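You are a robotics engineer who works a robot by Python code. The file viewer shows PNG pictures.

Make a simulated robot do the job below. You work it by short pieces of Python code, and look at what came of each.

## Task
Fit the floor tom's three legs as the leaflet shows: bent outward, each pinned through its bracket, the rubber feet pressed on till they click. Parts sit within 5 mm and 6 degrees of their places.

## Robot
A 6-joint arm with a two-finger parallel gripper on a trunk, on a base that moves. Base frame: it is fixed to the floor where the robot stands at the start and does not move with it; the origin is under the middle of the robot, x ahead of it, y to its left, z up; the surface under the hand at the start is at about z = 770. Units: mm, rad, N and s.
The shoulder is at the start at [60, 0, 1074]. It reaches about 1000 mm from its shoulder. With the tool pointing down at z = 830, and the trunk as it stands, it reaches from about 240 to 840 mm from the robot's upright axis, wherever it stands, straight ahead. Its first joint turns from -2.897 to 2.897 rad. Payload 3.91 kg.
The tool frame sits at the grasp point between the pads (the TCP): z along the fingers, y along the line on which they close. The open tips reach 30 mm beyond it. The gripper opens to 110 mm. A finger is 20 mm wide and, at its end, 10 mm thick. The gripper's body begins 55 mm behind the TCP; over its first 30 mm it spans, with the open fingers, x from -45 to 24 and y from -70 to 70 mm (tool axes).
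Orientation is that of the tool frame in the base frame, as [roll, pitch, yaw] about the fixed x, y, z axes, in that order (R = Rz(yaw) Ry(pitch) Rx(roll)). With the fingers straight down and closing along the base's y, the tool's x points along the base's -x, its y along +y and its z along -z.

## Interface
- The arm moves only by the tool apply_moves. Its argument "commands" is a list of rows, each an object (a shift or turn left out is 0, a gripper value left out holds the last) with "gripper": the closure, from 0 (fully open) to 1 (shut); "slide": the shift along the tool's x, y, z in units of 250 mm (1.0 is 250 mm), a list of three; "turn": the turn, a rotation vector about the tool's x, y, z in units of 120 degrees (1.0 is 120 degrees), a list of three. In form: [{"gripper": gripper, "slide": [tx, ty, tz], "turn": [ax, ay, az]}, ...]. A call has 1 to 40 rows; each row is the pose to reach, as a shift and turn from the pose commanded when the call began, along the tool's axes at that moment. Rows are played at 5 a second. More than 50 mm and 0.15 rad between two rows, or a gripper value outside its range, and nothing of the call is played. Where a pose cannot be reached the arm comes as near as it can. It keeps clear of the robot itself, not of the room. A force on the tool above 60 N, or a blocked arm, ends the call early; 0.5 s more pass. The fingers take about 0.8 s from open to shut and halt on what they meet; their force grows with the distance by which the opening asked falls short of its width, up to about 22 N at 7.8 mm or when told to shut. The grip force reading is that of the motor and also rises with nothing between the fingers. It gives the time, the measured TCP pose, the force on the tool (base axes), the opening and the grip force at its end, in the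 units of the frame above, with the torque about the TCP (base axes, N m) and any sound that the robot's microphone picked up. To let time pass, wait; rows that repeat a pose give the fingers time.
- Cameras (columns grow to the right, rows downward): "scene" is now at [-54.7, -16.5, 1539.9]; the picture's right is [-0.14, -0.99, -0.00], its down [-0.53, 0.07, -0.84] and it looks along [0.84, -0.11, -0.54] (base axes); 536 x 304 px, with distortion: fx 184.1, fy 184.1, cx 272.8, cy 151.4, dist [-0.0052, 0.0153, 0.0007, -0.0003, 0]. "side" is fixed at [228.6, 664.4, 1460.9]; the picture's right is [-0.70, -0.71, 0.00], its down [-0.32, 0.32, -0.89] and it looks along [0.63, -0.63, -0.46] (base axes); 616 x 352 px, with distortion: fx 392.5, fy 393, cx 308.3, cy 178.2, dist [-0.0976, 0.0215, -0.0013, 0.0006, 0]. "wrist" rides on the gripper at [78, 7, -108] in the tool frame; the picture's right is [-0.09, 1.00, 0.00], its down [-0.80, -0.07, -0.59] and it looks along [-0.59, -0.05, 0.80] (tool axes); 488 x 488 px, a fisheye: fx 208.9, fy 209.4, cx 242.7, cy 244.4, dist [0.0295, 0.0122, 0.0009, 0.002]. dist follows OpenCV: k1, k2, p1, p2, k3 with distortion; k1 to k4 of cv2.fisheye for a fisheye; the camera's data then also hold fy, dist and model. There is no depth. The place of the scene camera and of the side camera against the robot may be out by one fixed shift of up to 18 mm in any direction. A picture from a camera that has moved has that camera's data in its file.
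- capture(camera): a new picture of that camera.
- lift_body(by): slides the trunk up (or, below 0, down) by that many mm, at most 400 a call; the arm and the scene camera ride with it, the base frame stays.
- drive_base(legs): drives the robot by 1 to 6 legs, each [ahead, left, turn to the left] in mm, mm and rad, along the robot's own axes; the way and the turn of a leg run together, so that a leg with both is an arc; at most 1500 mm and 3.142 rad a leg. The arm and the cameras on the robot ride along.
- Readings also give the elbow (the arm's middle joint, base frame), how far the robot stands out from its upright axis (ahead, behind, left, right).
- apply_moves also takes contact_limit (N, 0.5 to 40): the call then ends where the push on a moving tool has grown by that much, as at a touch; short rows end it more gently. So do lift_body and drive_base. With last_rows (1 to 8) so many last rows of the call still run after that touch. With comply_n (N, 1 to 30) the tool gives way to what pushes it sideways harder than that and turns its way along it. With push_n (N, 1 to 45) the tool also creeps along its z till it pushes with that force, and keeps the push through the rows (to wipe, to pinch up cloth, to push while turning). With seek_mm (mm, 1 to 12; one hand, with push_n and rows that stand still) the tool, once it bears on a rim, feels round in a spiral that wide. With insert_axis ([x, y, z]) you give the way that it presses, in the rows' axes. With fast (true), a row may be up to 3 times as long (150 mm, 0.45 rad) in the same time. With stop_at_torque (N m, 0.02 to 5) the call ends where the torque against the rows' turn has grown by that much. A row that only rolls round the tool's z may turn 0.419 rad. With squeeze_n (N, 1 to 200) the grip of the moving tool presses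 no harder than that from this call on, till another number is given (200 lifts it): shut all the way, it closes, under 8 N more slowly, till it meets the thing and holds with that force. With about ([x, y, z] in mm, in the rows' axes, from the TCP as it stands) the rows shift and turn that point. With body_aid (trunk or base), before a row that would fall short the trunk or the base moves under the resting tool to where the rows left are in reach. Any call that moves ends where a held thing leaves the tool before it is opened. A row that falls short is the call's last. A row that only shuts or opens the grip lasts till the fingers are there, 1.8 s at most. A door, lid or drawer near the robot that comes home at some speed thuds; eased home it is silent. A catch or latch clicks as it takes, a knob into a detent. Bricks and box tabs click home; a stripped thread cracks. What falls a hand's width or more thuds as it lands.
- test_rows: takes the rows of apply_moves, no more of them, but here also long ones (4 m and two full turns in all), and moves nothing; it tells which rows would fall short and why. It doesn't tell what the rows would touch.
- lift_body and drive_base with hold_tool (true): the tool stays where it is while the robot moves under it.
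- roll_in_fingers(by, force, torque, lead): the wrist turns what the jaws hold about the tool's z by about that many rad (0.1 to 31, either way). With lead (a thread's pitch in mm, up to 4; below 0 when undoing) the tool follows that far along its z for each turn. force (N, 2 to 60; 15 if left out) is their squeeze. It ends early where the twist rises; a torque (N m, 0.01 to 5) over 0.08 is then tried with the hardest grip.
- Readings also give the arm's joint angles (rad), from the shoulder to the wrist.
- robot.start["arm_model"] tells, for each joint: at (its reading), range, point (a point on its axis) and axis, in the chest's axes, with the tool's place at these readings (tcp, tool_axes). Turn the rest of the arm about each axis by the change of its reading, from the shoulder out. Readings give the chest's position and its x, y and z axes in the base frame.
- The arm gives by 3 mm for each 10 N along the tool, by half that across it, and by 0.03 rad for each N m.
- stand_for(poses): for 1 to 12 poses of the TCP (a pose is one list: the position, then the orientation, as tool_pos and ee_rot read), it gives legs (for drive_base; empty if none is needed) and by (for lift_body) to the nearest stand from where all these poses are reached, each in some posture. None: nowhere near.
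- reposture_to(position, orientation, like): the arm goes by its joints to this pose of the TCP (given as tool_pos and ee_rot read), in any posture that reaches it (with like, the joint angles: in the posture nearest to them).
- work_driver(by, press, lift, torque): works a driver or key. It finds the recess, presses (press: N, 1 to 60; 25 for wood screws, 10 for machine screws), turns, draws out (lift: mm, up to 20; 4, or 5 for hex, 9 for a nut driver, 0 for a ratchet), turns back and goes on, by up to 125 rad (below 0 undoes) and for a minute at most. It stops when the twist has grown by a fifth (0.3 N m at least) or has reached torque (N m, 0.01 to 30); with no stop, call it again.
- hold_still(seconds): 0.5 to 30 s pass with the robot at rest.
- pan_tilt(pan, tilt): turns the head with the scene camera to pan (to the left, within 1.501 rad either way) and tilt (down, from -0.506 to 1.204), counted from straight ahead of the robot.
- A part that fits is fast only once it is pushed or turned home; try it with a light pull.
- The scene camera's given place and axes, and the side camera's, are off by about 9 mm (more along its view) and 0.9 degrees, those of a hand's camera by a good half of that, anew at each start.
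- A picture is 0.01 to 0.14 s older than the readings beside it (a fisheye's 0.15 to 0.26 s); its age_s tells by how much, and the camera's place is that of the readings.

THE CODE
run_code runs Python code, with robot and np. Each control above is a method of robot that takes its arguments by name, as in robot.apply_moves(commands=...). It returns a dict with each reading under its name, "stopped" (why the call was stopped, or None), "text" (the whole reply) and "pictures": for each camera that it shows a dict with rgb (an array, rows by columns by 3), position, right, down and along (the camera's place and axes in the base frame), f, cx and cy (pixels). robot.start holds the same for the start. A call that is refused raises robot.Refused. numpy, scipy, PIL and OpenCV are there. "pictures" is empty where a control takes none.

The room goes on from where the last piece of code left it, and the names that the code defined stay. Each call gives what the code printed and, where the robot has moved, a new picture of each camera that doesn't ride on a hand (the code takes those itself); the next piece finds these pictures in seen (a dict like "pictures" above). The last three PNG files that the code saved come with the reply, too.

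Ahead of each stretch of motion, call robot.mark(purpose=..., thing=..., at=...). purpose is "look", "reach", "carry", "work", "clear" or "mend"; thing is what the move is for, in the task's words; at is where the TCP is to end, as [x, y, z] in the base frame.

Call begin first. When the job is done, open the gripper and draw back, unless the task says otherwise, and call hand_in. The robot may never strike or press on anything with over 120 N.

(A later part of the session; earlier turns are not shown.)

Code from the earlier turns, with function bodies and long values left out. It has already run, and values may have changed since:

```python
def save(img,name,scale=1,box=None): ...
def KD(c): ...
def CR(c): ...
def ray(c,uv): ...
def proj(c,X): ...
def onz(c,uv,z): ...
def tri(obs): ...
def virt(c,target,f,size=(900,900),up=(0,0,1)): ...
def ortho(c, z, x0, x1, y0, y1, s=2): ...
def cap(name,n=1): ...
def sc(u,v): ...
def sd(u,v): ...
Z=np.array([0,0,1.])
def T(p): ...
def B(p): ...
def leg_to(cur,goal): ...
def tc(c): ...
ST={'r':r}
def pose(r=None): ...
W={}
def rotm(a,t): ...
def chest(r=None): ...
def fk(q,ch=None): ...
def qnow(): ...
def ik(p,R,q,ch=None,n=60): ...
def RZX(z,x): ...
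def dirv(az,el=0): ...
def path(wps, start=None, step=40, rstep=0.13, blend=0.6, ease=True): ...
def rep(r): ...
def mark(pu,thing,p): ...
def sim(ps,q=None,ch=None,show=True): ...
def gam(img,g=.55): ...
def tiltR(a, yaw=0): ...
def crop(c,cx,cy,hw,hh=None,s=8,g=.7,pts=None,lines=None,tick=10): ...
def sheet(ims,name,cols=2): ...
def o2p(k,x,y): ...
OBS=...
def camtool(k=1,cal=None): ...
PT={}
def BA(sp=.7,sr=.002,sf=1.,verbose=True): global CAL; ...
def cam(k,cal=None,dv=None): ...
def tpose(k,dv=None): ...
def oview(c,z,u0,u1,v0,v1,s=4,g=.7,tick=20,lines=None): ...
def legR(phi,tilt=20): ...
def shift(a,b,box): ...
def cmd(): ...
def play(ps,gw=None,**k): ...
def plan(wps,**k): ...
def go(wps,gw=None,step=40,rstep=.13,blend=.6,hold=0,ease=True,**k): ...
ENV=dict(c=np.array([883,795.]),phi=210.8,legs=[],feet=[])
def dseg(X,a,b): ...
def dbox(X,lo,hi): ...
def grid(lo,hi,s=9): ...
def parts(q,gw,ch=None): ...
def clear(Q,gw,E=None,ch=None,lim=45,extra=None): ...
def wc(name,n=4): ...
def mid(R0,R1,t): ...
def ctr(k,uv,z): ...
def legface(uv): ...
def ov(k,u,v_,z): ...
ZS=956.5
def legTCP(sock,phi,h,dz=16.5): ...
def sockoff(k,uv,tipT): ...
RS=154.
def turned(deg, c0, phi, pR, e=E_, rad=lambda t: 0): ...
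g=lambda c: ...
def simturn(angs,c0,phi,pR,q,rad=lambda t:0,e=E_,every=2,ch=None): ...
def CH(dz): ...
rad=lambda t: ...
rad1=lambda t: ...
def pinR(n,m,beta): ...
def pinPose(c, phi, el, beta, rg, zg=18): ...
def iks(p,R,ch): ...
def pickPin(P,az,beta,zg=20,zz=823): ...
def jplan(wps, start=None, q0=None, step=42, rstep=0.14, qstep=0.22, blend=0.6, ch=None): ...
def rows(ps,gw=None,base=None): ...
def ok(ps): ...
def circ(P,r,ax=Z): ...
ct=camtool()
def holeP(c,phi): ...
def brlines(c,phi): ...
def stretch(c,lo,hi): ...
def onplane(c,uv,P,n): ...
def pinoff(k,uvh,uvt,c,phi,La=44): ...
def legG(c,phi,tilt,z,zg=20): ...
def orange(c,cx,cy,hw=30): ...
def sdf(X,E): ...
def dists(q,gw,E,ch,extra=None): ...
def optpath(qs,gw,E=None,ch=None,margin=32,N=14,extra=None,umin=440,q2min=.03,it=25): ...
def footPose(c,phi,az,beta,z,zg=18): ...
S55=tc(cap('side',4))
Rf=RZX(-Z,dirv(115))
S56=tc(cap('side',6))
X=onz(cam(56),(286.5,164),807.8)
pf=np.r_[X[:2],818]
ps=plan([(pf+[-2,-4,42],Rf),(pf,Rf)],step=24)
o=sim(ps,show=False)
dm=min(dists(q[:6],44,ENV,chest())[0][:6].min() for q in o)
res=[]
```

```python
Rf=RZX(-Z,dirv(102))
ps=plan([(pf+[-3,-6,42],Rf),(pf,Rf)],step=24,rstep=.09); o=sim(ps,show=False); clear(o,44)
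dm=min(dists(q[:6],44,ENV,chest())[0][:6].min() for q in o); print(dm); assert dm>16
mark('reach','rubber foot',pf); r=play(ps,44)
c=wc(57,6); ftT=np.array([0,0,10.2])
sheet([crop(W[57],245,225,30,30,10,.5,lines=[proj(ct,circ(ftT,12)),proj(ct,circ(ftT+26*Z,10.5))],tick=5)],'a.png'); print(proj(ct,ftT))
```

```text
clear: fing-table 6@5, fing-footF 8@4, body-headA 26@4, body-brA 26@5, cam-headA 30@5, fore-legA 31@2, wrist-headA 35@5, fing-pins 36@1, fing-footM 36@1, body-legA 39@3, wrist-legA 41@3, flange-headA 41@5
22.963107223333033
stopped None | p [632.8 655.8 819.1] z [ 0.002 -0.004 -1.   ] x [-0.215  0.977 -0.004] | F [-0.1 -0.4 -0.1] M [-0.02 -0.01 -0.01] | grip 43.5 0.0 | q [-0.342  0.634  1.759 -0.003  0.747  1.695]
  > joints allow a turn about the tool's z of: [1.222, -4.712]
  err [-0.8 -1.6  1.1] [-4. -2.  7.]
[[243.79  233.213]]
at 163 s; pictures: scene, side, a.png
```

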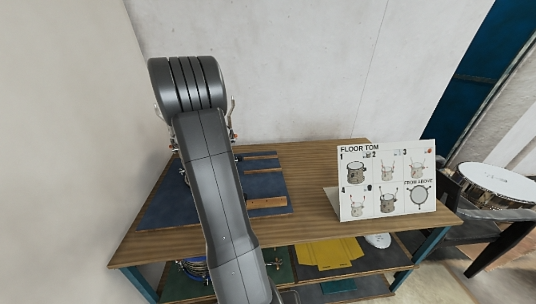

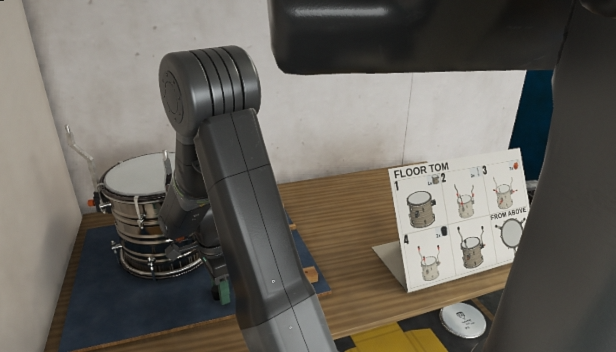

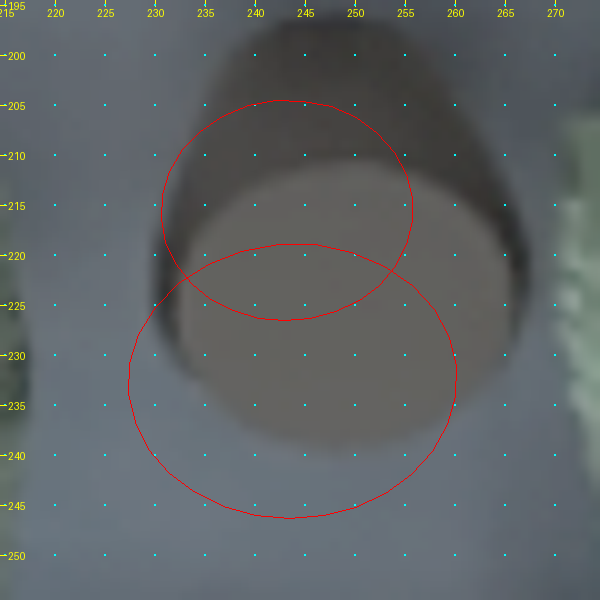

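```python
X2=onz(cam(57),(249,225.6),807.8); print(X2,X,tpose(57)[0],tpose(56)[0])
S57=tc(cap('side',6))
save(W[57]['rgb'],'w.png',2)
sheet([crop(W[57],300,240,80,80,4,.5,pts=proj(cam(57),[PT['footM'],PT['blkFL'],PT['barL']])),crop(S56,217,290,25,25,10),crop(S57,217,290,25,25,10)],'a.png',3)
```

```text
[635.858 662.292 807.8  ] [633.569 657.435 807.8  ] [632.845 656.133 819.153] [609.962 609.412 872.914]
at 163 s; pictures: w.png, a.png
```

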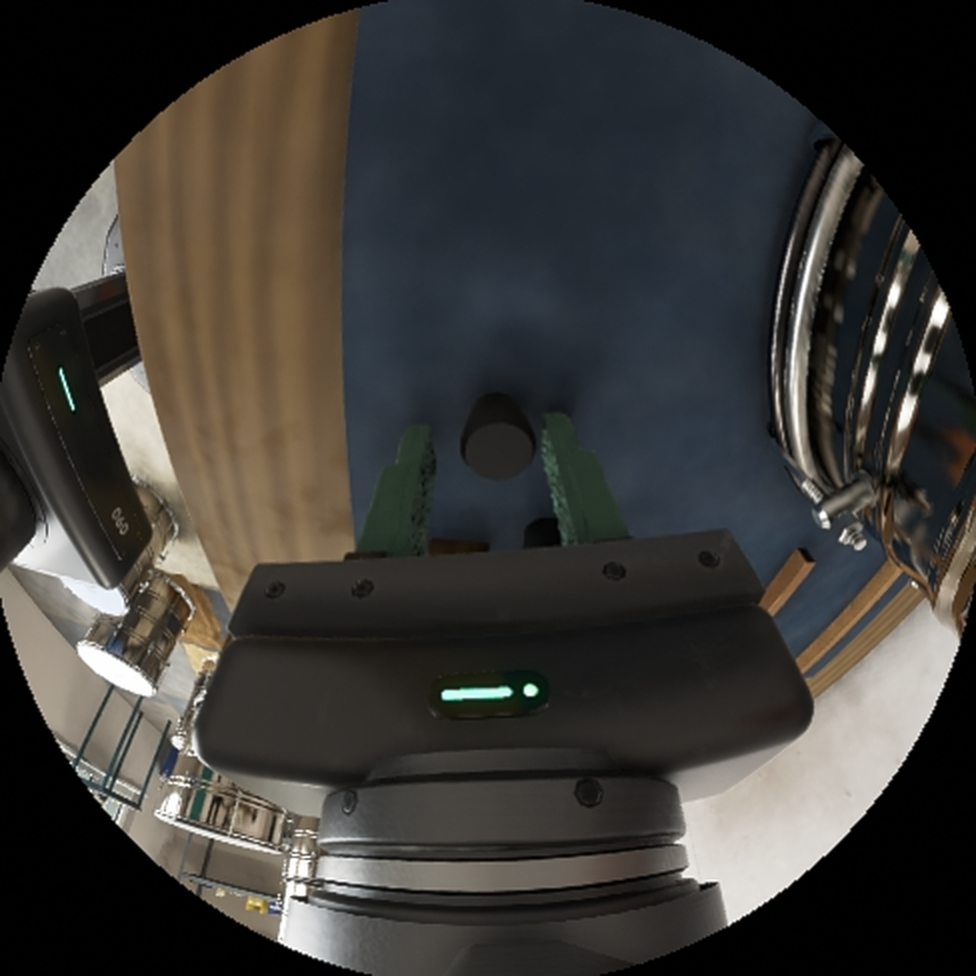

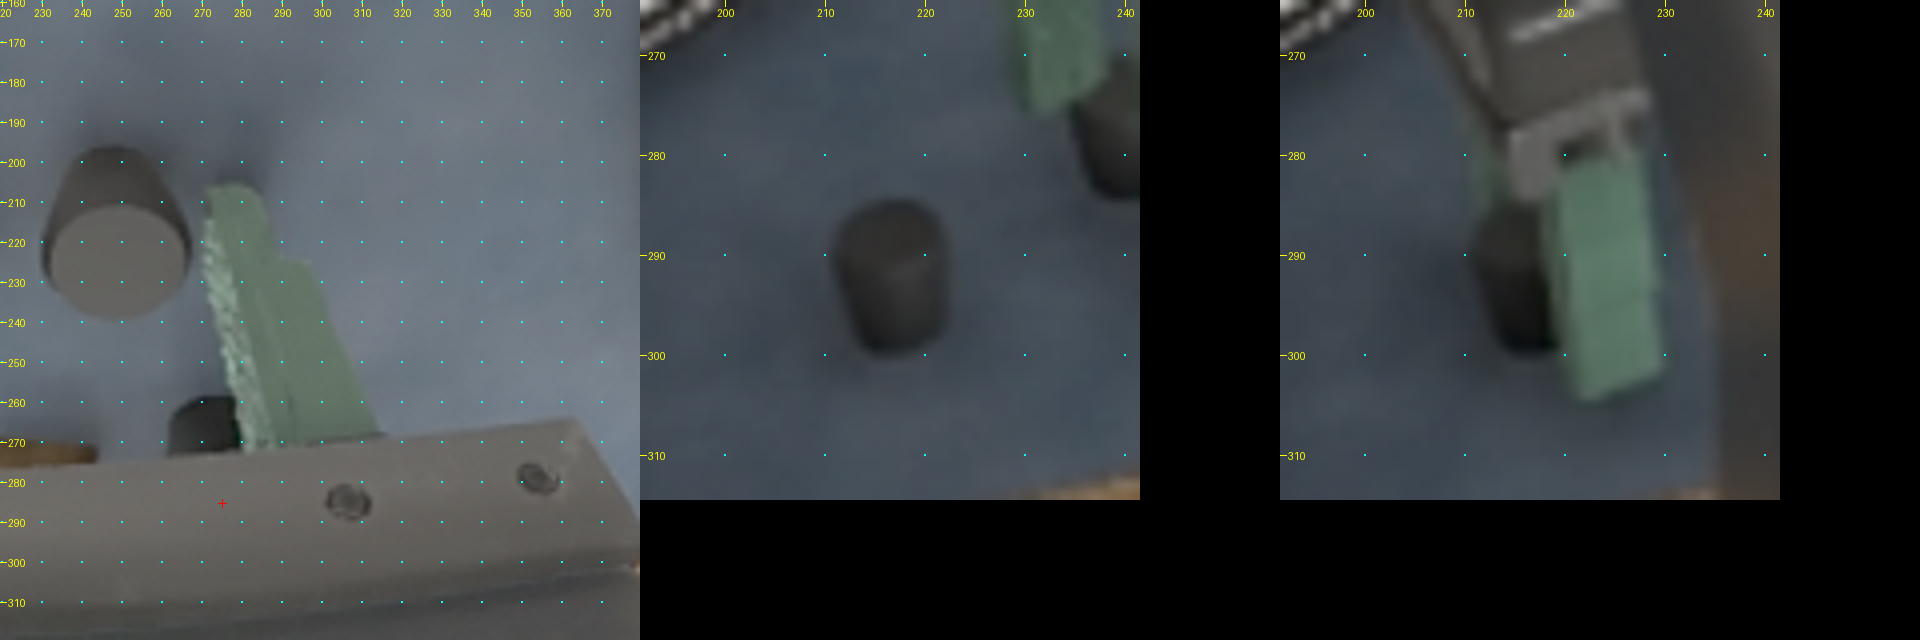

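```python
d=X2-tpose(57)[0]; d[2]=-.8
p1=cmd()[0]+d*.95
r=play([(p1,Rf),(p1,Rf)],[44,0])
c=wc(58,6)
def legTop(c,phi): return np.r_[c[:2],ZS+188]+(RS+35)*dirv(phi)
TA=legTop(ENV['c'],ENV['phi']); print(TA)
FOOTP=np.array([ftT+Z*a for a in(8,18)])
ENV['loose']=['footM','footB']
pre=(TA+Z*(36+42),Rf); qb=ik(*pre,qnow())[0]; qa=ik(p1+[-12,-22,50],Rf,qnow())[0]; print(qb)
Q=optpath([qa,ik(np.array([600,640,1200.]),Rf,qnow())[0],qb],27,margin=40,N=12,extra=(FOOTP,14))
ps,Y=jplan(list(Q[:-1])+[(*pre,qb)],rstep=.13,blend=.4); clear(Y,27,extra=(FOOTP,14)); print(np.array([p for p,R in ps]).round()[::2].tolist()); ok(ps)
sheet([crop(W[58],245,225,30,30,10,.5,lines=[proj(ct,circ(ftT,12)),proj(ct,circ(ftT+26*Z,10.5))],tick=5)],'a.png')
```

```text
stopped None | p [636.5 663.6 816.4] z [-0.001 -0.003 -1.   ] x [-0.214  0.977 -0.003] | F [ 0.1  0.6 -0.4] M [-0.04 -0.01  0.  ] | grip 26.0 21.9 | q [-0.354  0.642  1.749 -0.005  0.752  1.71 ]
  > joints allow a turn about the tool's z of: [1.222, -4.712]
  err [ 0.1  0.3 -0.8] [-3.  1.  6.]
[ 678.569  725.521 1144.5  ]
[-0.44   0.414  0.826  0.001  1.9    1.797]
  clear: held-table 8@0, fing-table 20@0, body-headA 25@0, body-brA 26@0, held-legA 30@12, fore-legA 31@1, cam-headA 33@0, fing-legA 37@10, fing-footM 38@0, held-footM 39@0, cam-legA 39@5, body-legA 40@7, wrist-headA 41@0, flange-headA 41@0, wrist-legA 42@1, fing-pins 44@1, held-pins 44@1
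[[634.0, 657.0, 832.0], [621.0, 640.0, 900.0], [619.0, 636.0, 981.0], [624.0, 637.0, 1061.0], [636.0, 652.0, 1139.0], [656.0, 686.0, 1208.0], [679.0, 726.0, 1222.0]]
13 rows: every row is in reach
at 165 s; pictures: scene, side, a.png
```

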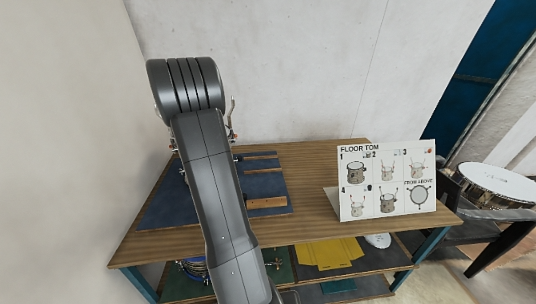

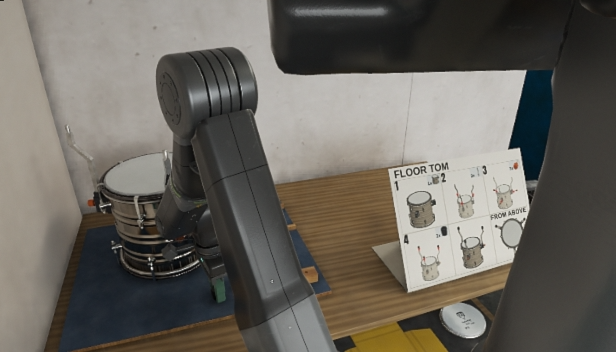

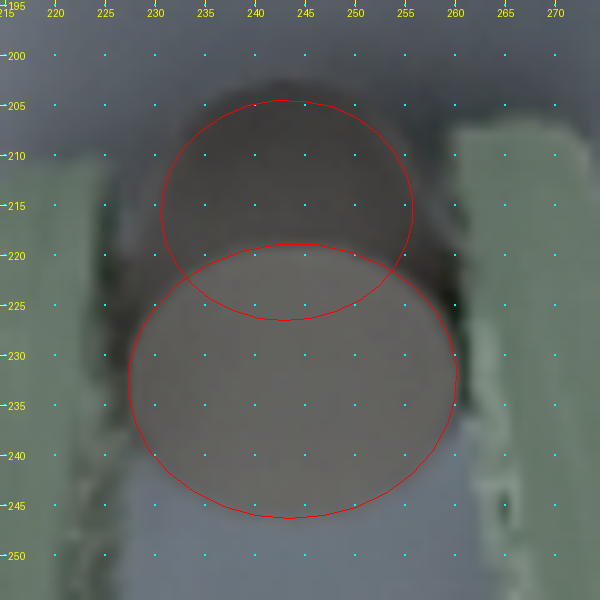

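```python
mark('carry','rubber foot',TA+18*Z); r=play(ps,0); print(chest()[0])
c=wc(59,8); save(c['rgb'],'w.png',2); S59=tc(cap('side',6))
sheet([crop(W[59],243,205,35,45,10,.8,pts=proj(cam(59),[TA,TA-18*Z]),lines=[proj(ct,circ(ftT,12)),proj(ct,circ(ftT+26*Z,10.5))],tick=5),crop(S59,162,140,30,40,10)],'a.png')
```

```text
stopped None | p [ 681.   725.3 1224.5] z [-0.003  0.    -1.   ] x [-0.209  0.978  0.001] | F [ 0.6 -0.1 -0.3] M [-0.01 -0.   -0.02] | grip 26.0 22.2 | q [-0.44   0.417  0.819  0.002  1.906  1.796]
  > joints allow a turn about the tool's z of: [1.222, -4.712]
  err [ 2.4 -0.2  2. ] [0. 3. 1.]
[152.26  579.945 944.6  ]
at 168 s; pictures: scene, side, w.png, a.png
```

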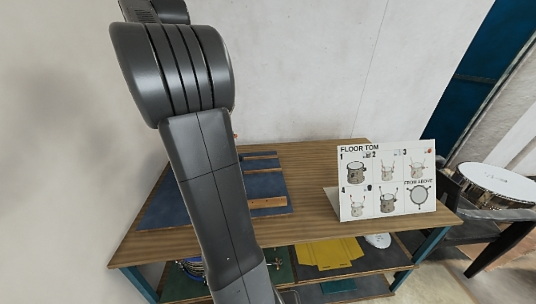

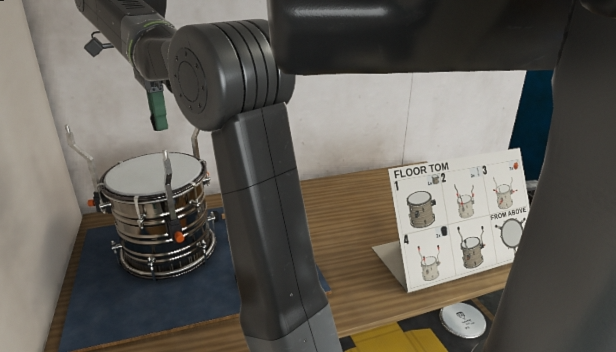

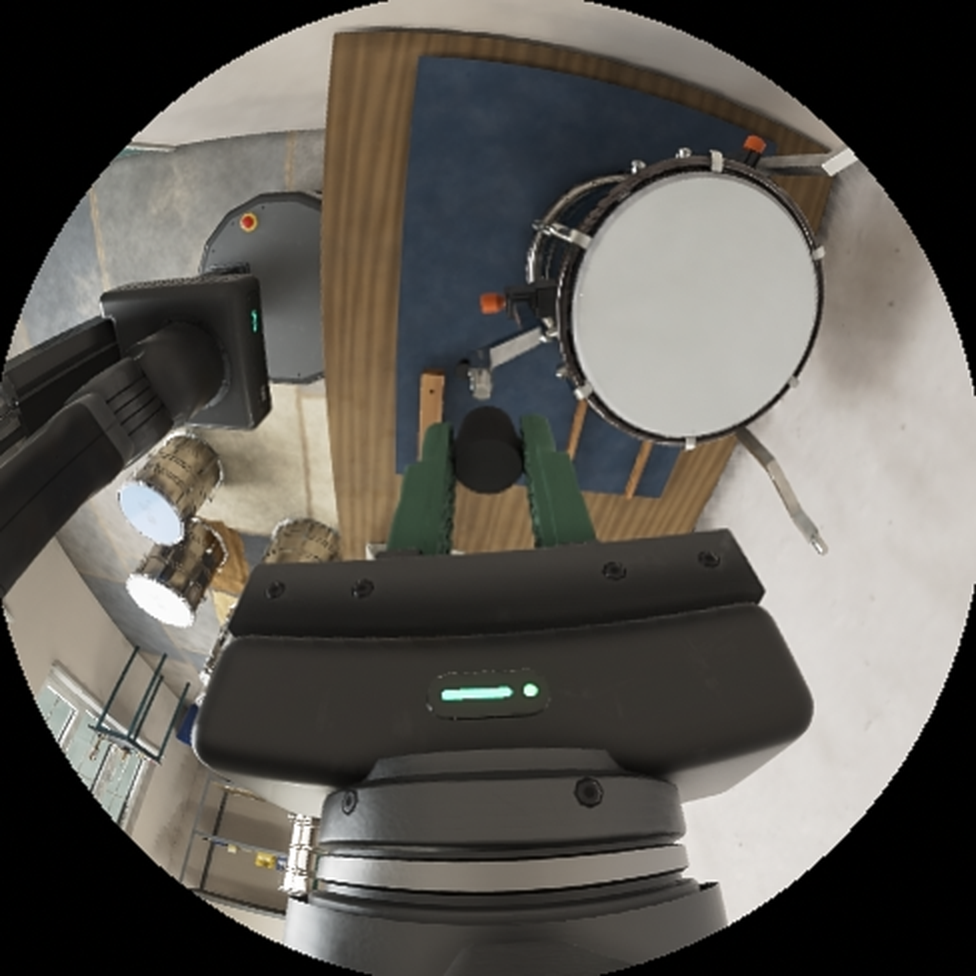

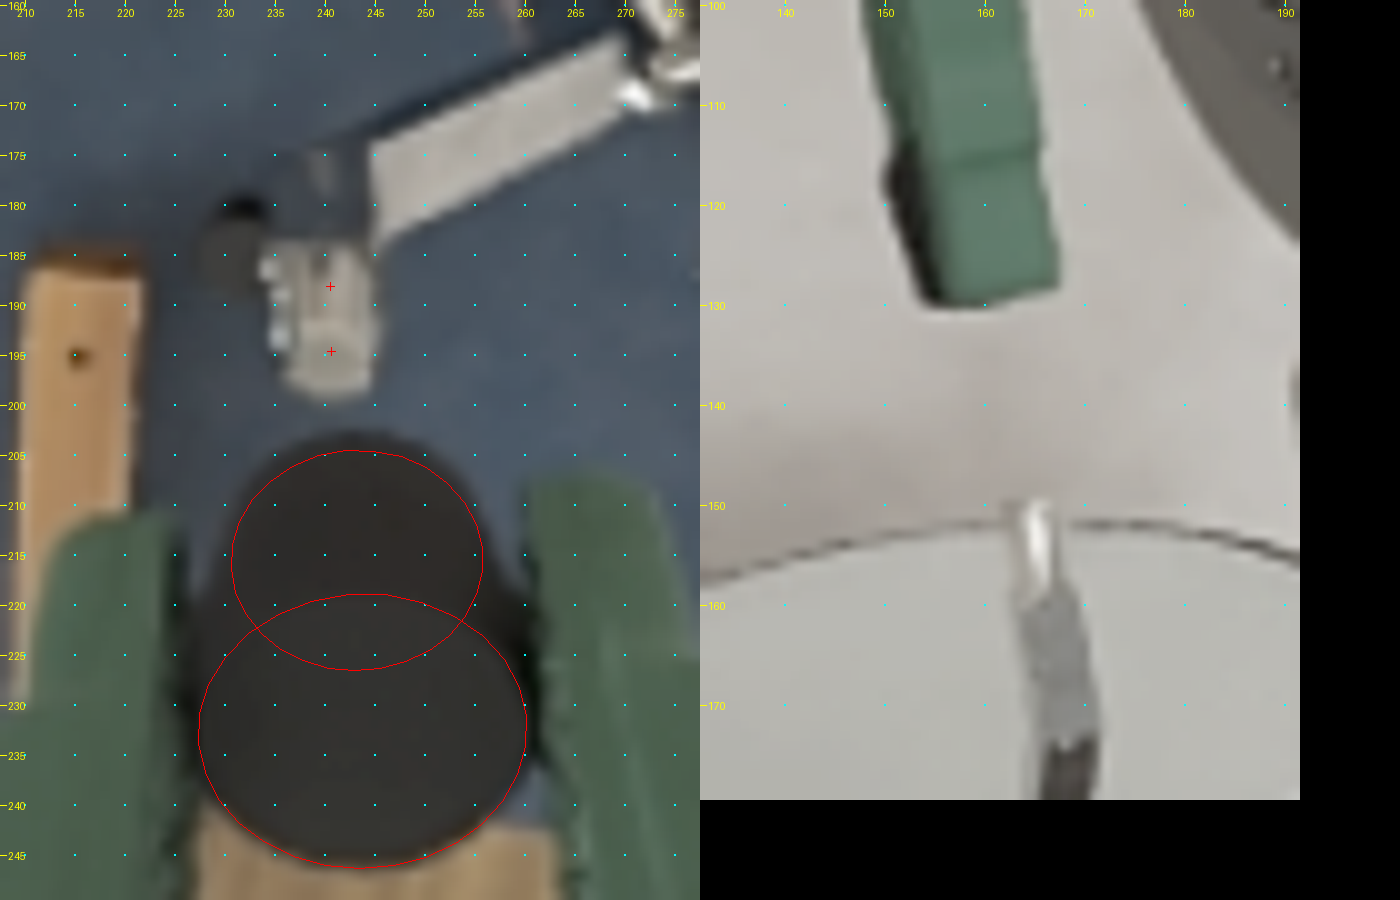

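```python
def footoff(k,uvs,zs,uvf,botT,axT):
    S_=onz(cam(k),uvs,zs); tp,tR=tpose(k); b=tp+tR@onplane(ct,uvf,botT,axT); print('spigot',S_.round(1),'foot',b.round(1),'d',(S_-b).round(1)); return S_-b
d=footoff(59,(240.4,195.5),TA[2],(243.2,214.8),ftT+26*Z,Z)
sh59=onz(cam(59),(239.5,183.7),TA[2]-18); kn59=onz(cam(59),(244.5,174.2),TA[2]-52); print(sh59,kn59)
r=go([(cmd()[0]+d+7*Z,Rf)],0,step=18)
c=wc(60,8); S60=tc(cap('side',6))
sheet([crop(W[60],243,205,35,45,10,.8,pts=proj(cam(60),[sh59,kn59]),tick=5),crop(S60,162,140,30,40,10)],'a.png'); print(proj(cam(60),[sh59,kn59]))
```

```text
spigot [ 678.5  724.5 1144.5] foot [ 680.5  726.3 1188.2] d [ -2.   -1.7 -43.7]
[ 676.837  730.546 1126.5  ] [ 682.85  731.26 1092.5 ]
stopped None | p [ 677.2  723.3 1186.7] z [-0.003  0.    -1.   ] x [-0.209  0.978  0.001] | F [-1.2 -0.3  0.1] M [-0.02 -0.01  0.03] | grip 26.0 21.8 | q [-0.438  0.396  0.949  0.002  1.796  1.794]
  > joints allow a turn about the tool's z of: [1.222, -4.712]
  err [ 0.6 -0.5  0.9] [0. 3. 1.]
[[243.368 196.184]
 [248.608 183.445]]
at 169 s; pictures: scene, side, a.png
```

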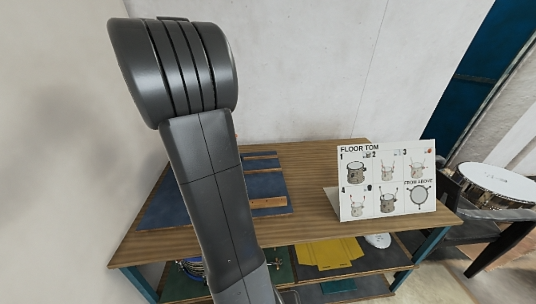

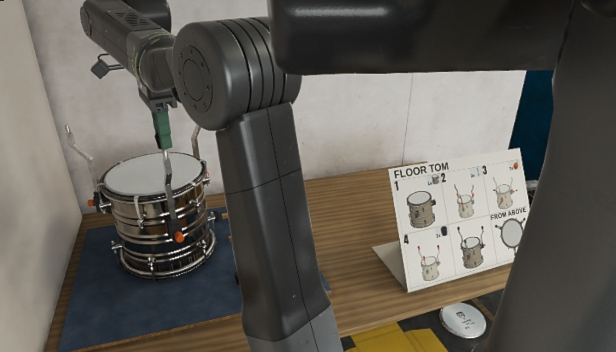

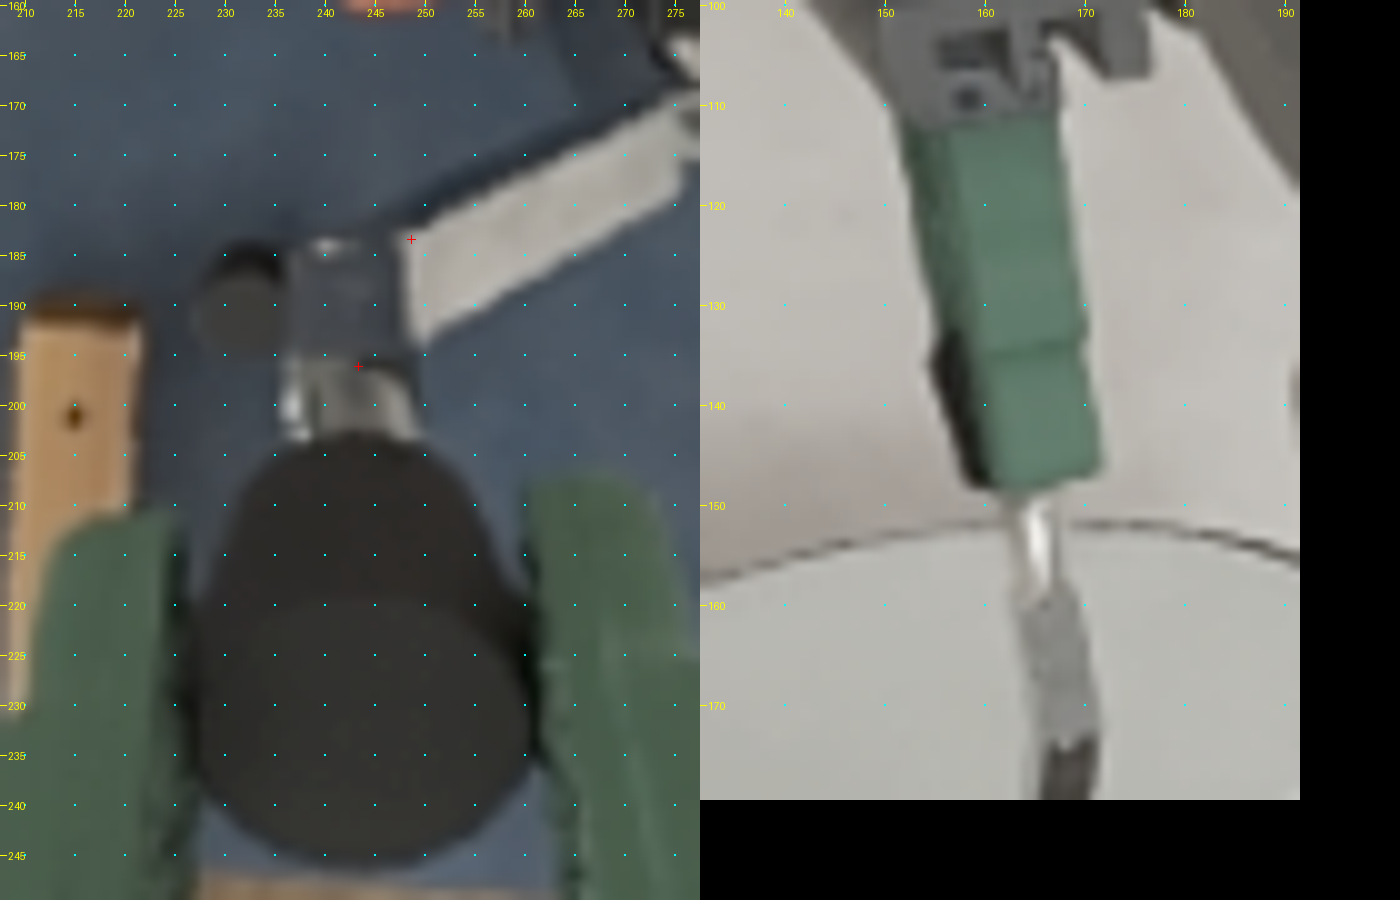

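```python
p1=cmd()[0]+[.6,.4,0]; mark('work','rubber foot',p1-25*Z)
ps=[(p1-Z*a,Rf) for a in np.linspace(3,28,10)]
r=play(ps,0,contact_limit=10)
c=wc(61,6); S61=tc(cap('side',6))
sheet([crop(W[61],243,205,35,45,10,.8,tick=5),crop(S61,162,140,30,40,10)],'a.png')
```

```text
stopped stopped in row 10: the force on the tool changed by as much as was asked; the commanded pose now lies on the row's line, as far along as the tool got | p [ 678.6  722.1 1164.5] z [-0.003  0.    -1.   ] x [-0.209  0.978  0.001] | F [-1.1 -0.6  2.7] M [-0.02  0.04  0.02] | grip 26.0 21.8 | q [-0.438  0.398  1.009  0.002  1.737  1.794]
  > joints allow a turn about the tool's z of: [1.222, -4.712]
  > heard: snap
  > stopped in row 10: the force on the tool changed by as much as was asked; the commanded pose now lies on the row's line, as far along as the tool got
  err [ 1.5 -2.1  6.7] [0. 3. 1.]
at 172 s; pictures: scene, side, a.png
```

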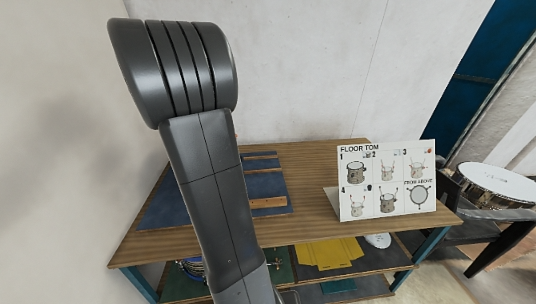

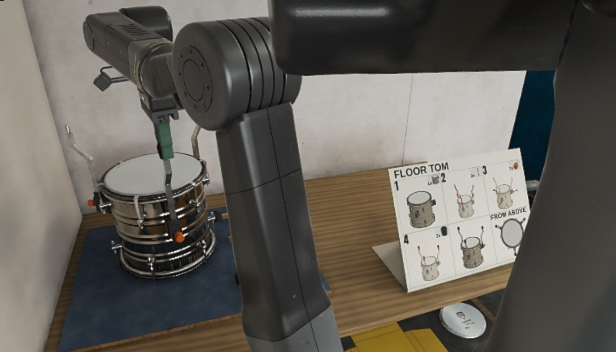

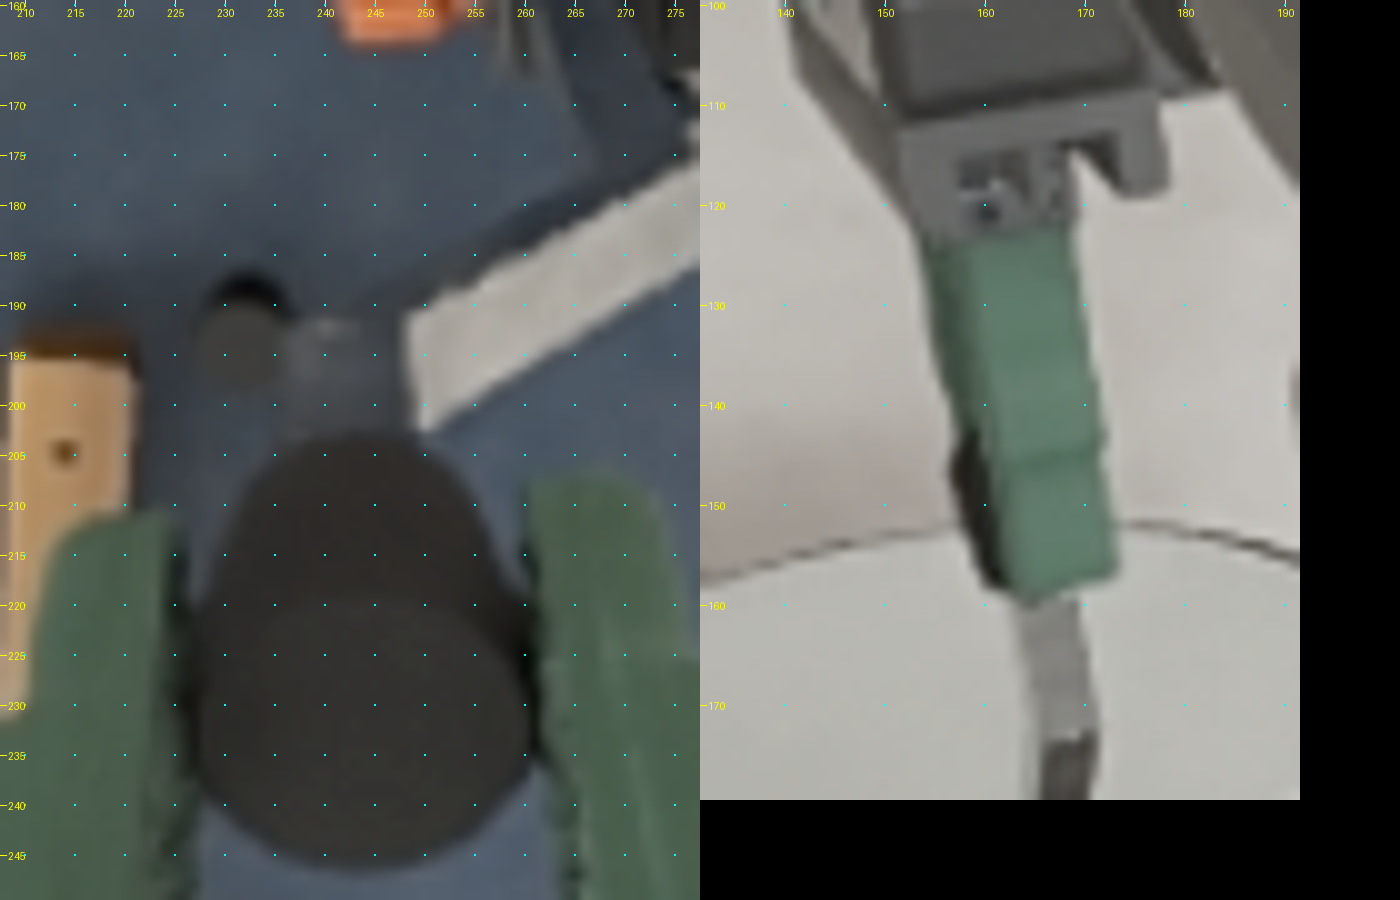

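```python
ST['cmd']=(p1-23*Z,Rf); p,R=cmd()
r=play([(p+Z*a,R) for a in(1.2,2.4,3.4,4.4)],0,contact_limit=7)
c=wc(62,6); print('rise',fk(qnow(),CH(-128))[0][2]-fk(W[61]['q'],CH(-128))[0][2])
sheet([crop(W[k],243,205,35,45,8,.8,tick=5) for k in(61,62)],'a.png')
```

```text
stopped stopped in row 4: the force on the tool changed by as much as was asked; the commanded pose now lies on the row's line, as far along as the tool got | p [ 676.7  723.5 1167.2] z [-0.004 -0.001 -1.   ] x [-0.209  0.978  0.   ] | F [ 0.1 -0.3 -2.5] M [-0.06  0.08 -0.01] | grip 26.0 22.3 | q [-0.44   0.396  1.004  0.002  1.744  1.794]
  > joints allow a turn about the tool's z of: [1.222, -4.712]
  > stopped in row 4: the force on the tool changed by as much as was asked; the commanded pose now lies on the row's line, as far along as the tool got
  err [-0.4 -0.7  0. ] [-1.  4.  1.]
rise 2.782943320363529
at 173 s; pictures: scene, side, a.png
```

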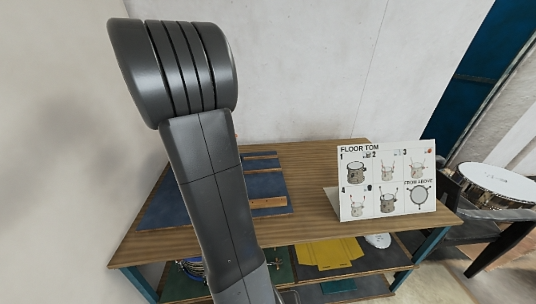

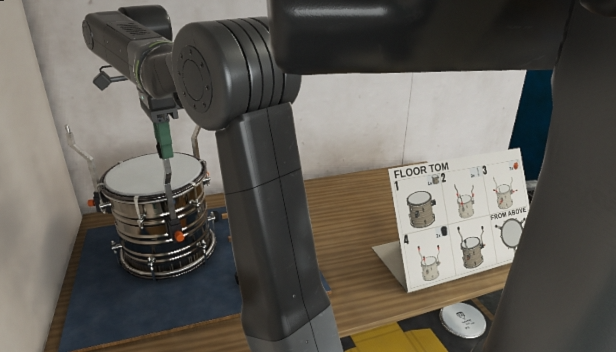

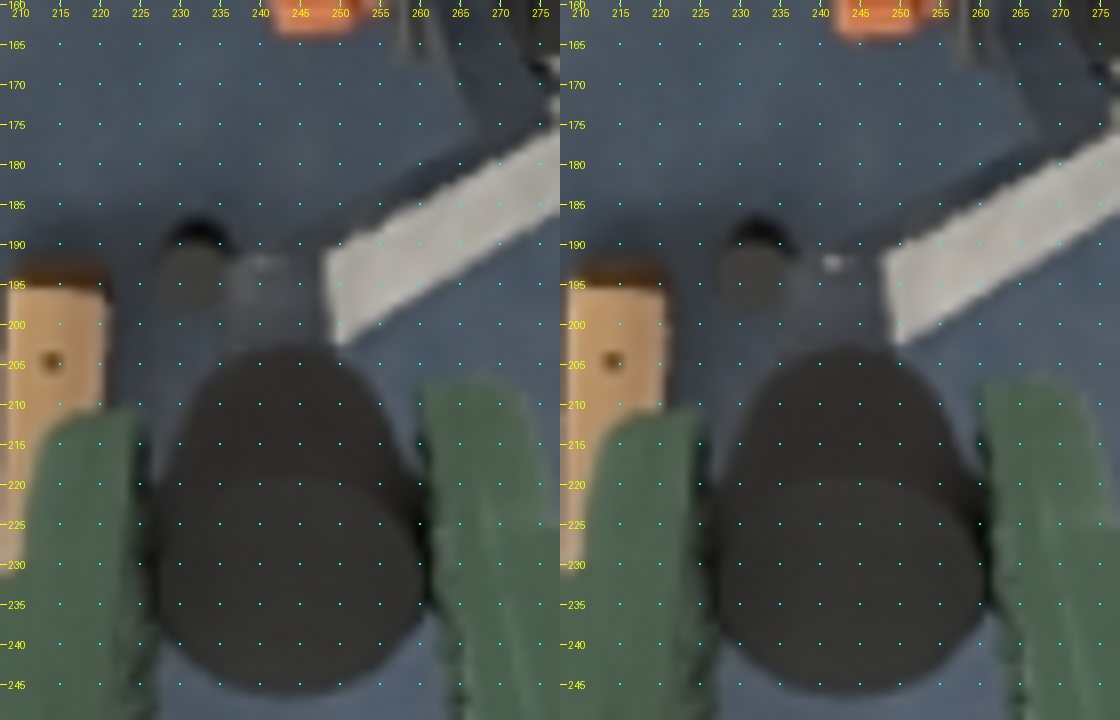

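```python
ST['cmd']=(p+Z*2.6,R); ENV['feet']='A'
print('legC top',onz(cam(59),(411,274),1144.5),legTop(ENV['c'],ENV['phi']+120),'legB',legTop(ENV['c'],ENV['phi']-120))
print('footB',tri([(cam(2),(267,229)),(cam(47),(209,39.5))]),onz(cam(47),(209,39.5),807.8))
BF=57
def footPick(P,az,zg=17): return pickPin(P,az,BF,zg,803)
for nm,azs in(('footM',(200,280,295,310)),('footB',(215,230,245))):
  for az in azs:
    for q in iks(*footPick(PT[nm],az),chest()):
        if q[4]>0: print(nm,az,q.round(2),end=''); clear(q,44,lim=30)
for nm,a,azs in(('B',-120,(225,240,255)),('C',120,(215,230,245))):
  for az in azs:
    for q in iks(*footPose(ENV['c'],ENV['phi']+a,az,BF,1210,17),chest()):
        if q[4]>0: q2=ik(*footPose(ENV['c'],ENV['phi']+a,az,BF,1148,17),q)[0]; print(nm,az,q.round(2),q2.round(2),end=''); clear([q,q2],44,lim=50)
```

```text
legC top [ 985.031  632.85  1144.5  ] [ 992.12   631.451 1144.5  ] legB [ 916.811  950.028 1144.5  ]
footB (array([969.741, 625.093, 798.572]), [0.787038078543782, 0.787038078543736]) [966.219 623.299 807.8  ]
footM 200 [0.29 0.74 2.05 2.29 0.74 0.31]  clear: body-pins 1@0, fing-table 6@0, fing-pins 6@0, fing-footM 9@0, body-table 22@0
footM 280 [0.23 0.93 1.38 0.89 1.45 0.75]  clear: fing-pins -6@0, body-pins -3@0, fing-table 6@0, fing-footM 9@0, body-table 22@0
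footM 295 [0.18 0.99 1.26 0.75 1.61 0.69]  clear: fing-pins -3@0, fing-table 6@0, body-pins 7@0, fing-footM 9@0, body-table 22@0
footM 310 [0.11 1.04 1.15 0.63 1.75 0.6 ]  clear: fing-pins -4@0, fing-table 6@0, fing-footM 9@0, body-table 22@0, body-pins 23@0
footB 215 [0.07 1.05 1.05 1.31 0.59 1.46]  clear: body-drum -8@0, body-lug 0@0, fing-rack 2@0, fing-table 6@0, fing-lug 7@0, fing-footB 9@0, fing-drum 15@0, body-rack 19@0, body-table 22@0, cam-lug 28@0
footB 230 [0.11 1.11 0.91 1.18 0.86 1.44]  clear: fing-rack 3@0, fing-table 6@0, fing-footB 9@0, body-rack 10@0, body-lug 11@0, body-drum 13@0, fing-drum 17@0, fing-lug 18@0, body-table 22@0
footB 245 [0.13 1.2  0.72 1.08 1.14 1.42]  clear: fing-table 6@0, fing-rack 8@0, fing-footB 9@0, body-rack 10@0, fing-drum 16@0, body-table 22@0, fing-lug 24@0, body-lug 26@0
B 225 [-0.5   0.74  0.55  0.31  0.91  2.78] [-0.5   0.73  0.71  0.36  0.75  2.71]  clear: fing-legB 12@1
B 240 [-0.42  0.81  0.38  0.58  1.13  2.49] [-0.41  0.8   0.56  0.64  1.    2.37]  clear: fing-legB 13@1
B 255 [-0.35  0.96  0.09  0.77  1.43  2.34] [-0.35  0.91  0.33  0.8   1.28  2.2 ]  clear: elbow-footA 12@1, fing-legB 14@1, elbow-legA 25@1, fore-footA 44@1
C 215 [-0.    0.76  0.47  0.58  1.09  2.48] [0.   0.75 0.64 0.64 0.96 2.37]  clear: fing-legC 10@1
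C 230 [0.06 0.88 0.23 0.76 1.37 2.31] [0.07 0.86 0.44 0.8  1.24 2.17]  clear: fing-legC 10@1
at 173 s; pictures: none, as the robot has not moved
```

```python
BF=54
for az in(325,335,345):
    for q in iks(*footPick(PT['footM'],az),chest()):
        if q[4]>0: print(az,q.round(2),end=''); clear(q,42,lim=30)
pp,Rp=footPick(PT['footM'],330); qp=ik(pp,Rp,[0,1.05,1.1,.4,1.85,.4])[0]
p,R=cmd()
pre=(pp-8*Rp[:,2]+45*Z,Rp); qb,e=ik(*pre,qp); qa=ik(p+50*Z,R,qnow())[0]; print(qa,qb,e)
qm=ik(np.array([670,570,1170.]),mid(R,Rp,.35),(2*qa+qb)/3)[0]
Q=optpath([qa,np.r_[.0,.45,.95,.15,1.8,1.3],qb],42,margin=40,N=12)
ps,Y=jplan(list(Q[:-1])+[(*pre,qb)],rstep=.13,blend=.4); clear(Y[2:],42); print(np.array([p for p,R in ps]).round()[::2].tolist(),Y[:,4].max())
dm=min(dists(q,42,ENV,chest())[0].min() for q in Y[3:]); print(dm); ok(ps+[(pp+20*Z,Rp),(pp,Rp)])
```

```text
325 [0.03 1.06 1.09 0.47 1.82 0.48]  clear: fing-pins -4@0, fing-table 5@0, fing-footM 8@0, body-table 27@0
335 [-0.01  1.08  1.06  0.38  1.87  0.39]  clear: fing-pins -3@0, fing-table 5@0, fing-footM 8@0, fore-drum 13@0, fore-lug 19@0, body-table 27@0
345 [-0.06  1.1   1.04  0.28  1.91  0.29]  clear: fore-drum -19@0, fore-lug -3@0, fing-pins 1@0, fing-table 5@0, fing-footM 8@0, body-drum 20@0, body-lug 20@0, body-table 27@0
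[-0.438  0.406  0.857  0.001  1.877  1.795] [0.015 1.004 1.046 0.432 1.937 0.476] 2.3009755943410516e-05
  clear: fing-footM 30@12, fore-drum 32@11, fing-pins 32@12, fing-footA 33@0, fore-lug 33@12, body-drum 42@6, body-lug 42@9, fing-legA 43@0
[[678.0, 724.0, 1181.0], [693.0, 679.0, 1198.0], [705.0, 629.0, 1138.0], [705.0, 601.0, 1067.0], [702.0, 583.0, 999.0], [696.0, 577.0, 940.0], [690.0, 584.0, 890.0], [687.0, 592.0, 863.0]] 1.9369010979636065
30.744745228525225
17 rows: every row is in reach
at 173 s; pictures: scene, side
```

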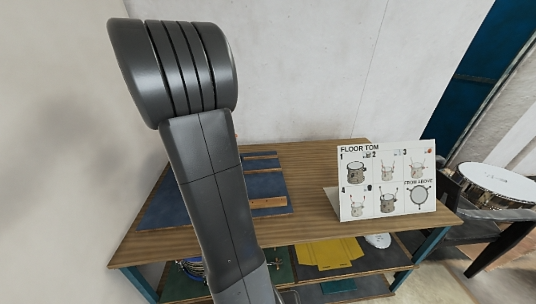

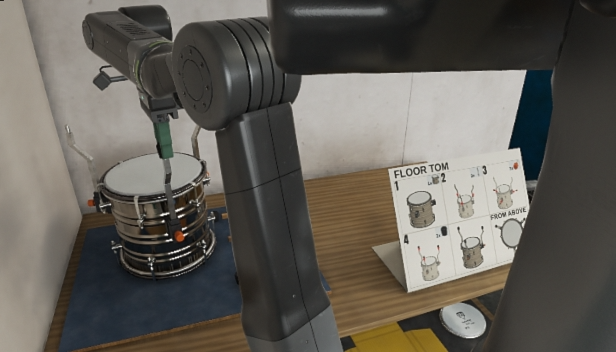

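```python
BF=50
pp,Rp=footPick(PT['footM'],218); qp=ik(pp,Rp,[.3,.75,1.85,1.6,.8,.8])[0]; print(qp); clear(qp,44,lim=30)
pre=(pp-12*Rp[:,2]+42*Z,Rp); qb,e=ik(*pre,qp); print(qa,qb,e)
Q=optpath([qa,np.r_[.0,.4,1.1,.4,1.6,1.5],qb],44,margin=40,N=12)
ps,Y=jplan(list(Q[:-1])+[(*pre,qb)],rstep=.13,blend=.4); clear(Y[2:],44); print(np.array([p for p,R in ps]).round()[::2].tolist(),Y[:,4].max())
dm=min(dists(q,44,ENV,chest())[0].min() for q in Y[3:]); print(dm)
for az in(225,235): print(az,[q.round(2) for q in iks(*footPose(ENV['c'],ENV['phi']-120,az,BF,1218,17),chest())])
assert ok(ps+[(pp+20*Z,Rp),(pp,Rp)]) and dm>20
mark('clear','rubber foot',p+50*Z); r=play([cmd()],44)
mark('reach','rubber foot',pp); r=play(ps,44)
c=wc(63,6); save(c['rgb'],'w.png',2)
sheet([crop(W[63],245,215,35,35,9,.5,lines=[proj(cam(63),circ(PT['footM'],12))],pts=proj(cam(63),[PT['footM'],PT['blkBL']]),tick=5)],'a.png'); print(proj(cam(63),PT['footM']))
```

```text
[0.258 0.683 1.878 1.625 0.661 0.797]
  clear: fing-table 5@0, body-pins 8@0, fing-footM 9@0, fing-pins 10@0
[-0.438  0.406  0.857  0.001  1.877  1.795] [0.245 0.532 1.884 1.446 0.658 1.035] 1.0983454788948288e-07
  clear: fing-footA 29@0, fing-footM 30@13, fing-pins 37@13, fing-legA 39@0
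[[678.0, 724.0, 1181.0], [683.0, 679.0, 1199.0], [687.0, 645.0, 1131.0], [684.0, 633.0, 1061.0], [680.0, 624.0, 1002.0], [673.0, 614.0, 952.0], [665.0, 603.0, 908.0], [655.0, 591.0, 872.0]] 1.8470281253497118
31.390769857779745
225 [array([-0.51,  0.81,  0.36,  0.24,  1.14,  2.86])]
235 [array([-0.46,  0.85,  0.24,  0.4 ,  1.26,  2.67])]
18 rows: every row is in reach
stopped None | p [ 678.7  723.4 1165.6] z [-0.004 -0.001 -1.   ] x [-0.209  0.978  0.   ] | F [ 0.3  0.3 -0.6] M [-0.04  0.    0.02] | grip 43.7 0.0 | q [-0.438  0.398  1.002  0.002  1.745  1.794]
  > mean force: [0.01, -0.13, -1.29]
  > joints allow a turn about the tool's z of: [1.222, -4.712]
  err [ 1.6 -0.8  0.2] [-1.  4.  1.]
stopped None | p [652.6 588.9 866.7] z [ 0.602  0.476 -0.641] x [0.504 0.396 0.768] | F [-0.5  0.4  0.4] M [-0.   -0.02 -0.01] | grip 43.7 0.0 | q [0.239 0.524 1.881 1.436 0.658 1.052]
  > joints allow a turn about the tool's z of: [1.92, -4.014]
  err [0.9 0.8 3.1] [ 3. -1.  5.]
[[246.104 235.443]]
at 178 s; pictures: scene, side, w.png, a.png
```

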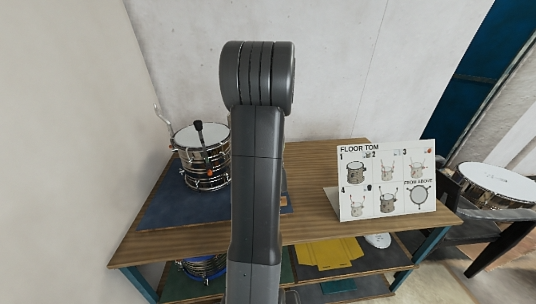

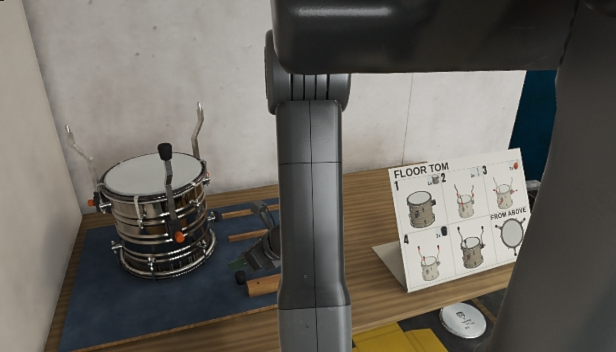

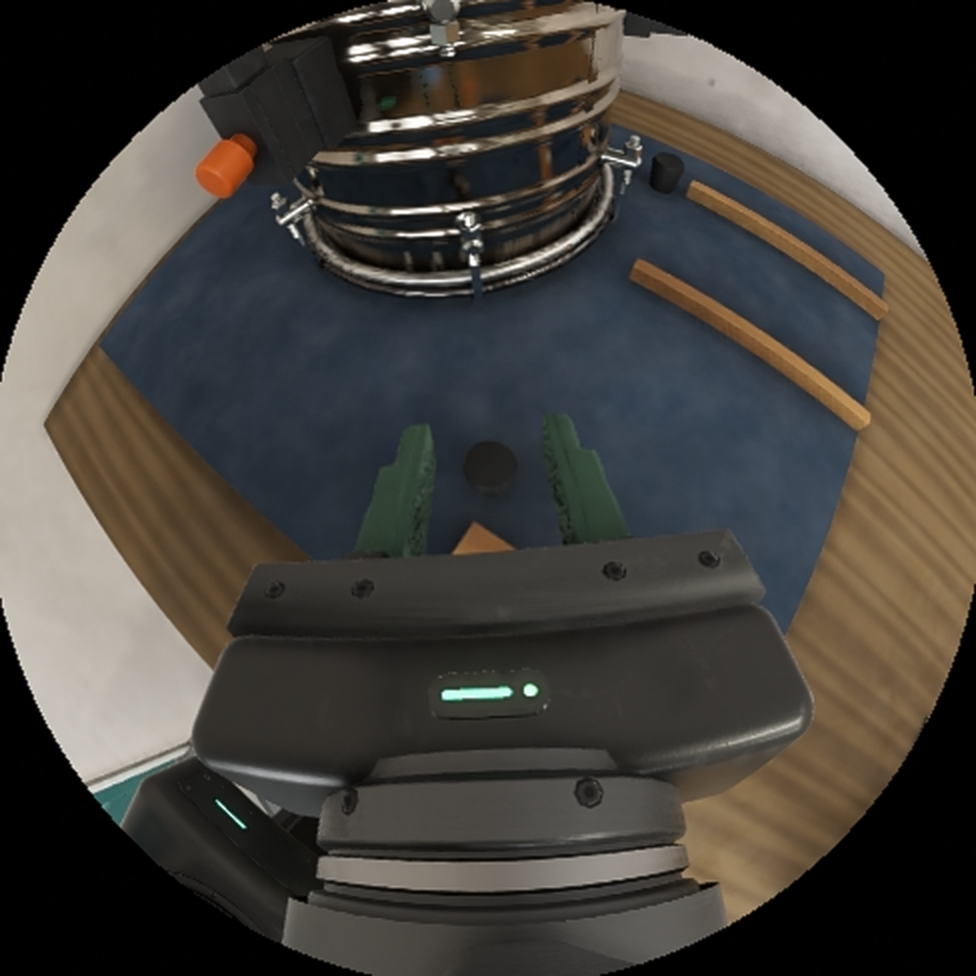

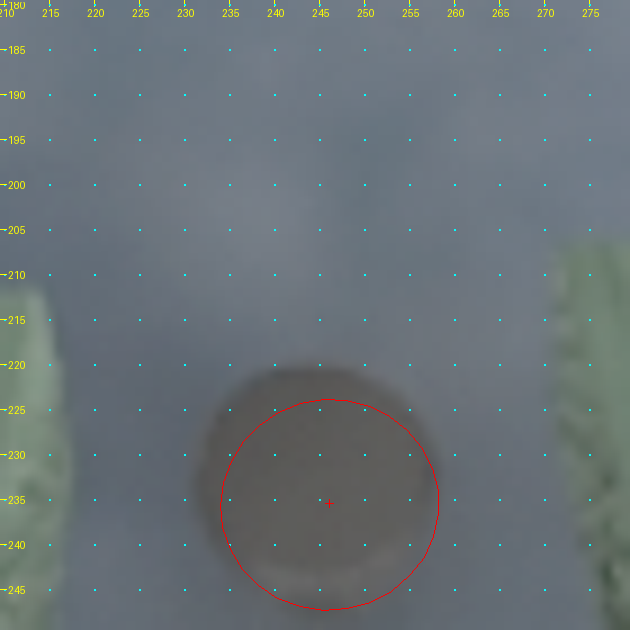

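```python
b=np.radians(BF); dF=np.array([-np.sin(b),0,np.cos(b)]); topF=np.array([0,0,17])-4.8*dF
X=onz(cam(63),(244.6,231.6),807.8); tp,tR=tpose(63); d=X-(tp+tR@topF); print(X,d,pp-cmd()[0])
tgt=cmd()[0]+d; tgt[2]=pp[2]-.5
r=go([(tgt,Rp)],44,step=22)
c=wc(64,6)
sheet([crop(W[64],245,230,30,30,10,.5,lines=[proj(ct,circ(topF,12,dF)),proj(ct,circ(topF+26*dF,11.2,dF))],tick=5)],'a.png'); print(proj(ct,topF))
```

```text
[671.684 605.307 807.8  ] [  8.747   8.11  -52.97 ] [  7.244   5.659 -49.713]
stopped None | p [660.1 596.2 816.2] z [ 0.602  0.476 -0.641] x [0.504 0.396 0.768] | F [-0.7  0.  -0.3] M [-0.01 -0.02  0.  ] | grip 43.7 0.0 | q [0.246 0.677 1.88  1.627 0.656 0.803]
  > joints allow a turn about the tool's z of: [2.094, -3.84]
  err [-0.3 -0.1  2.8] [ 3. -1.  5.]
[[243.262 226.246]]
at 180 s; pictures: scene, side, a.png
```

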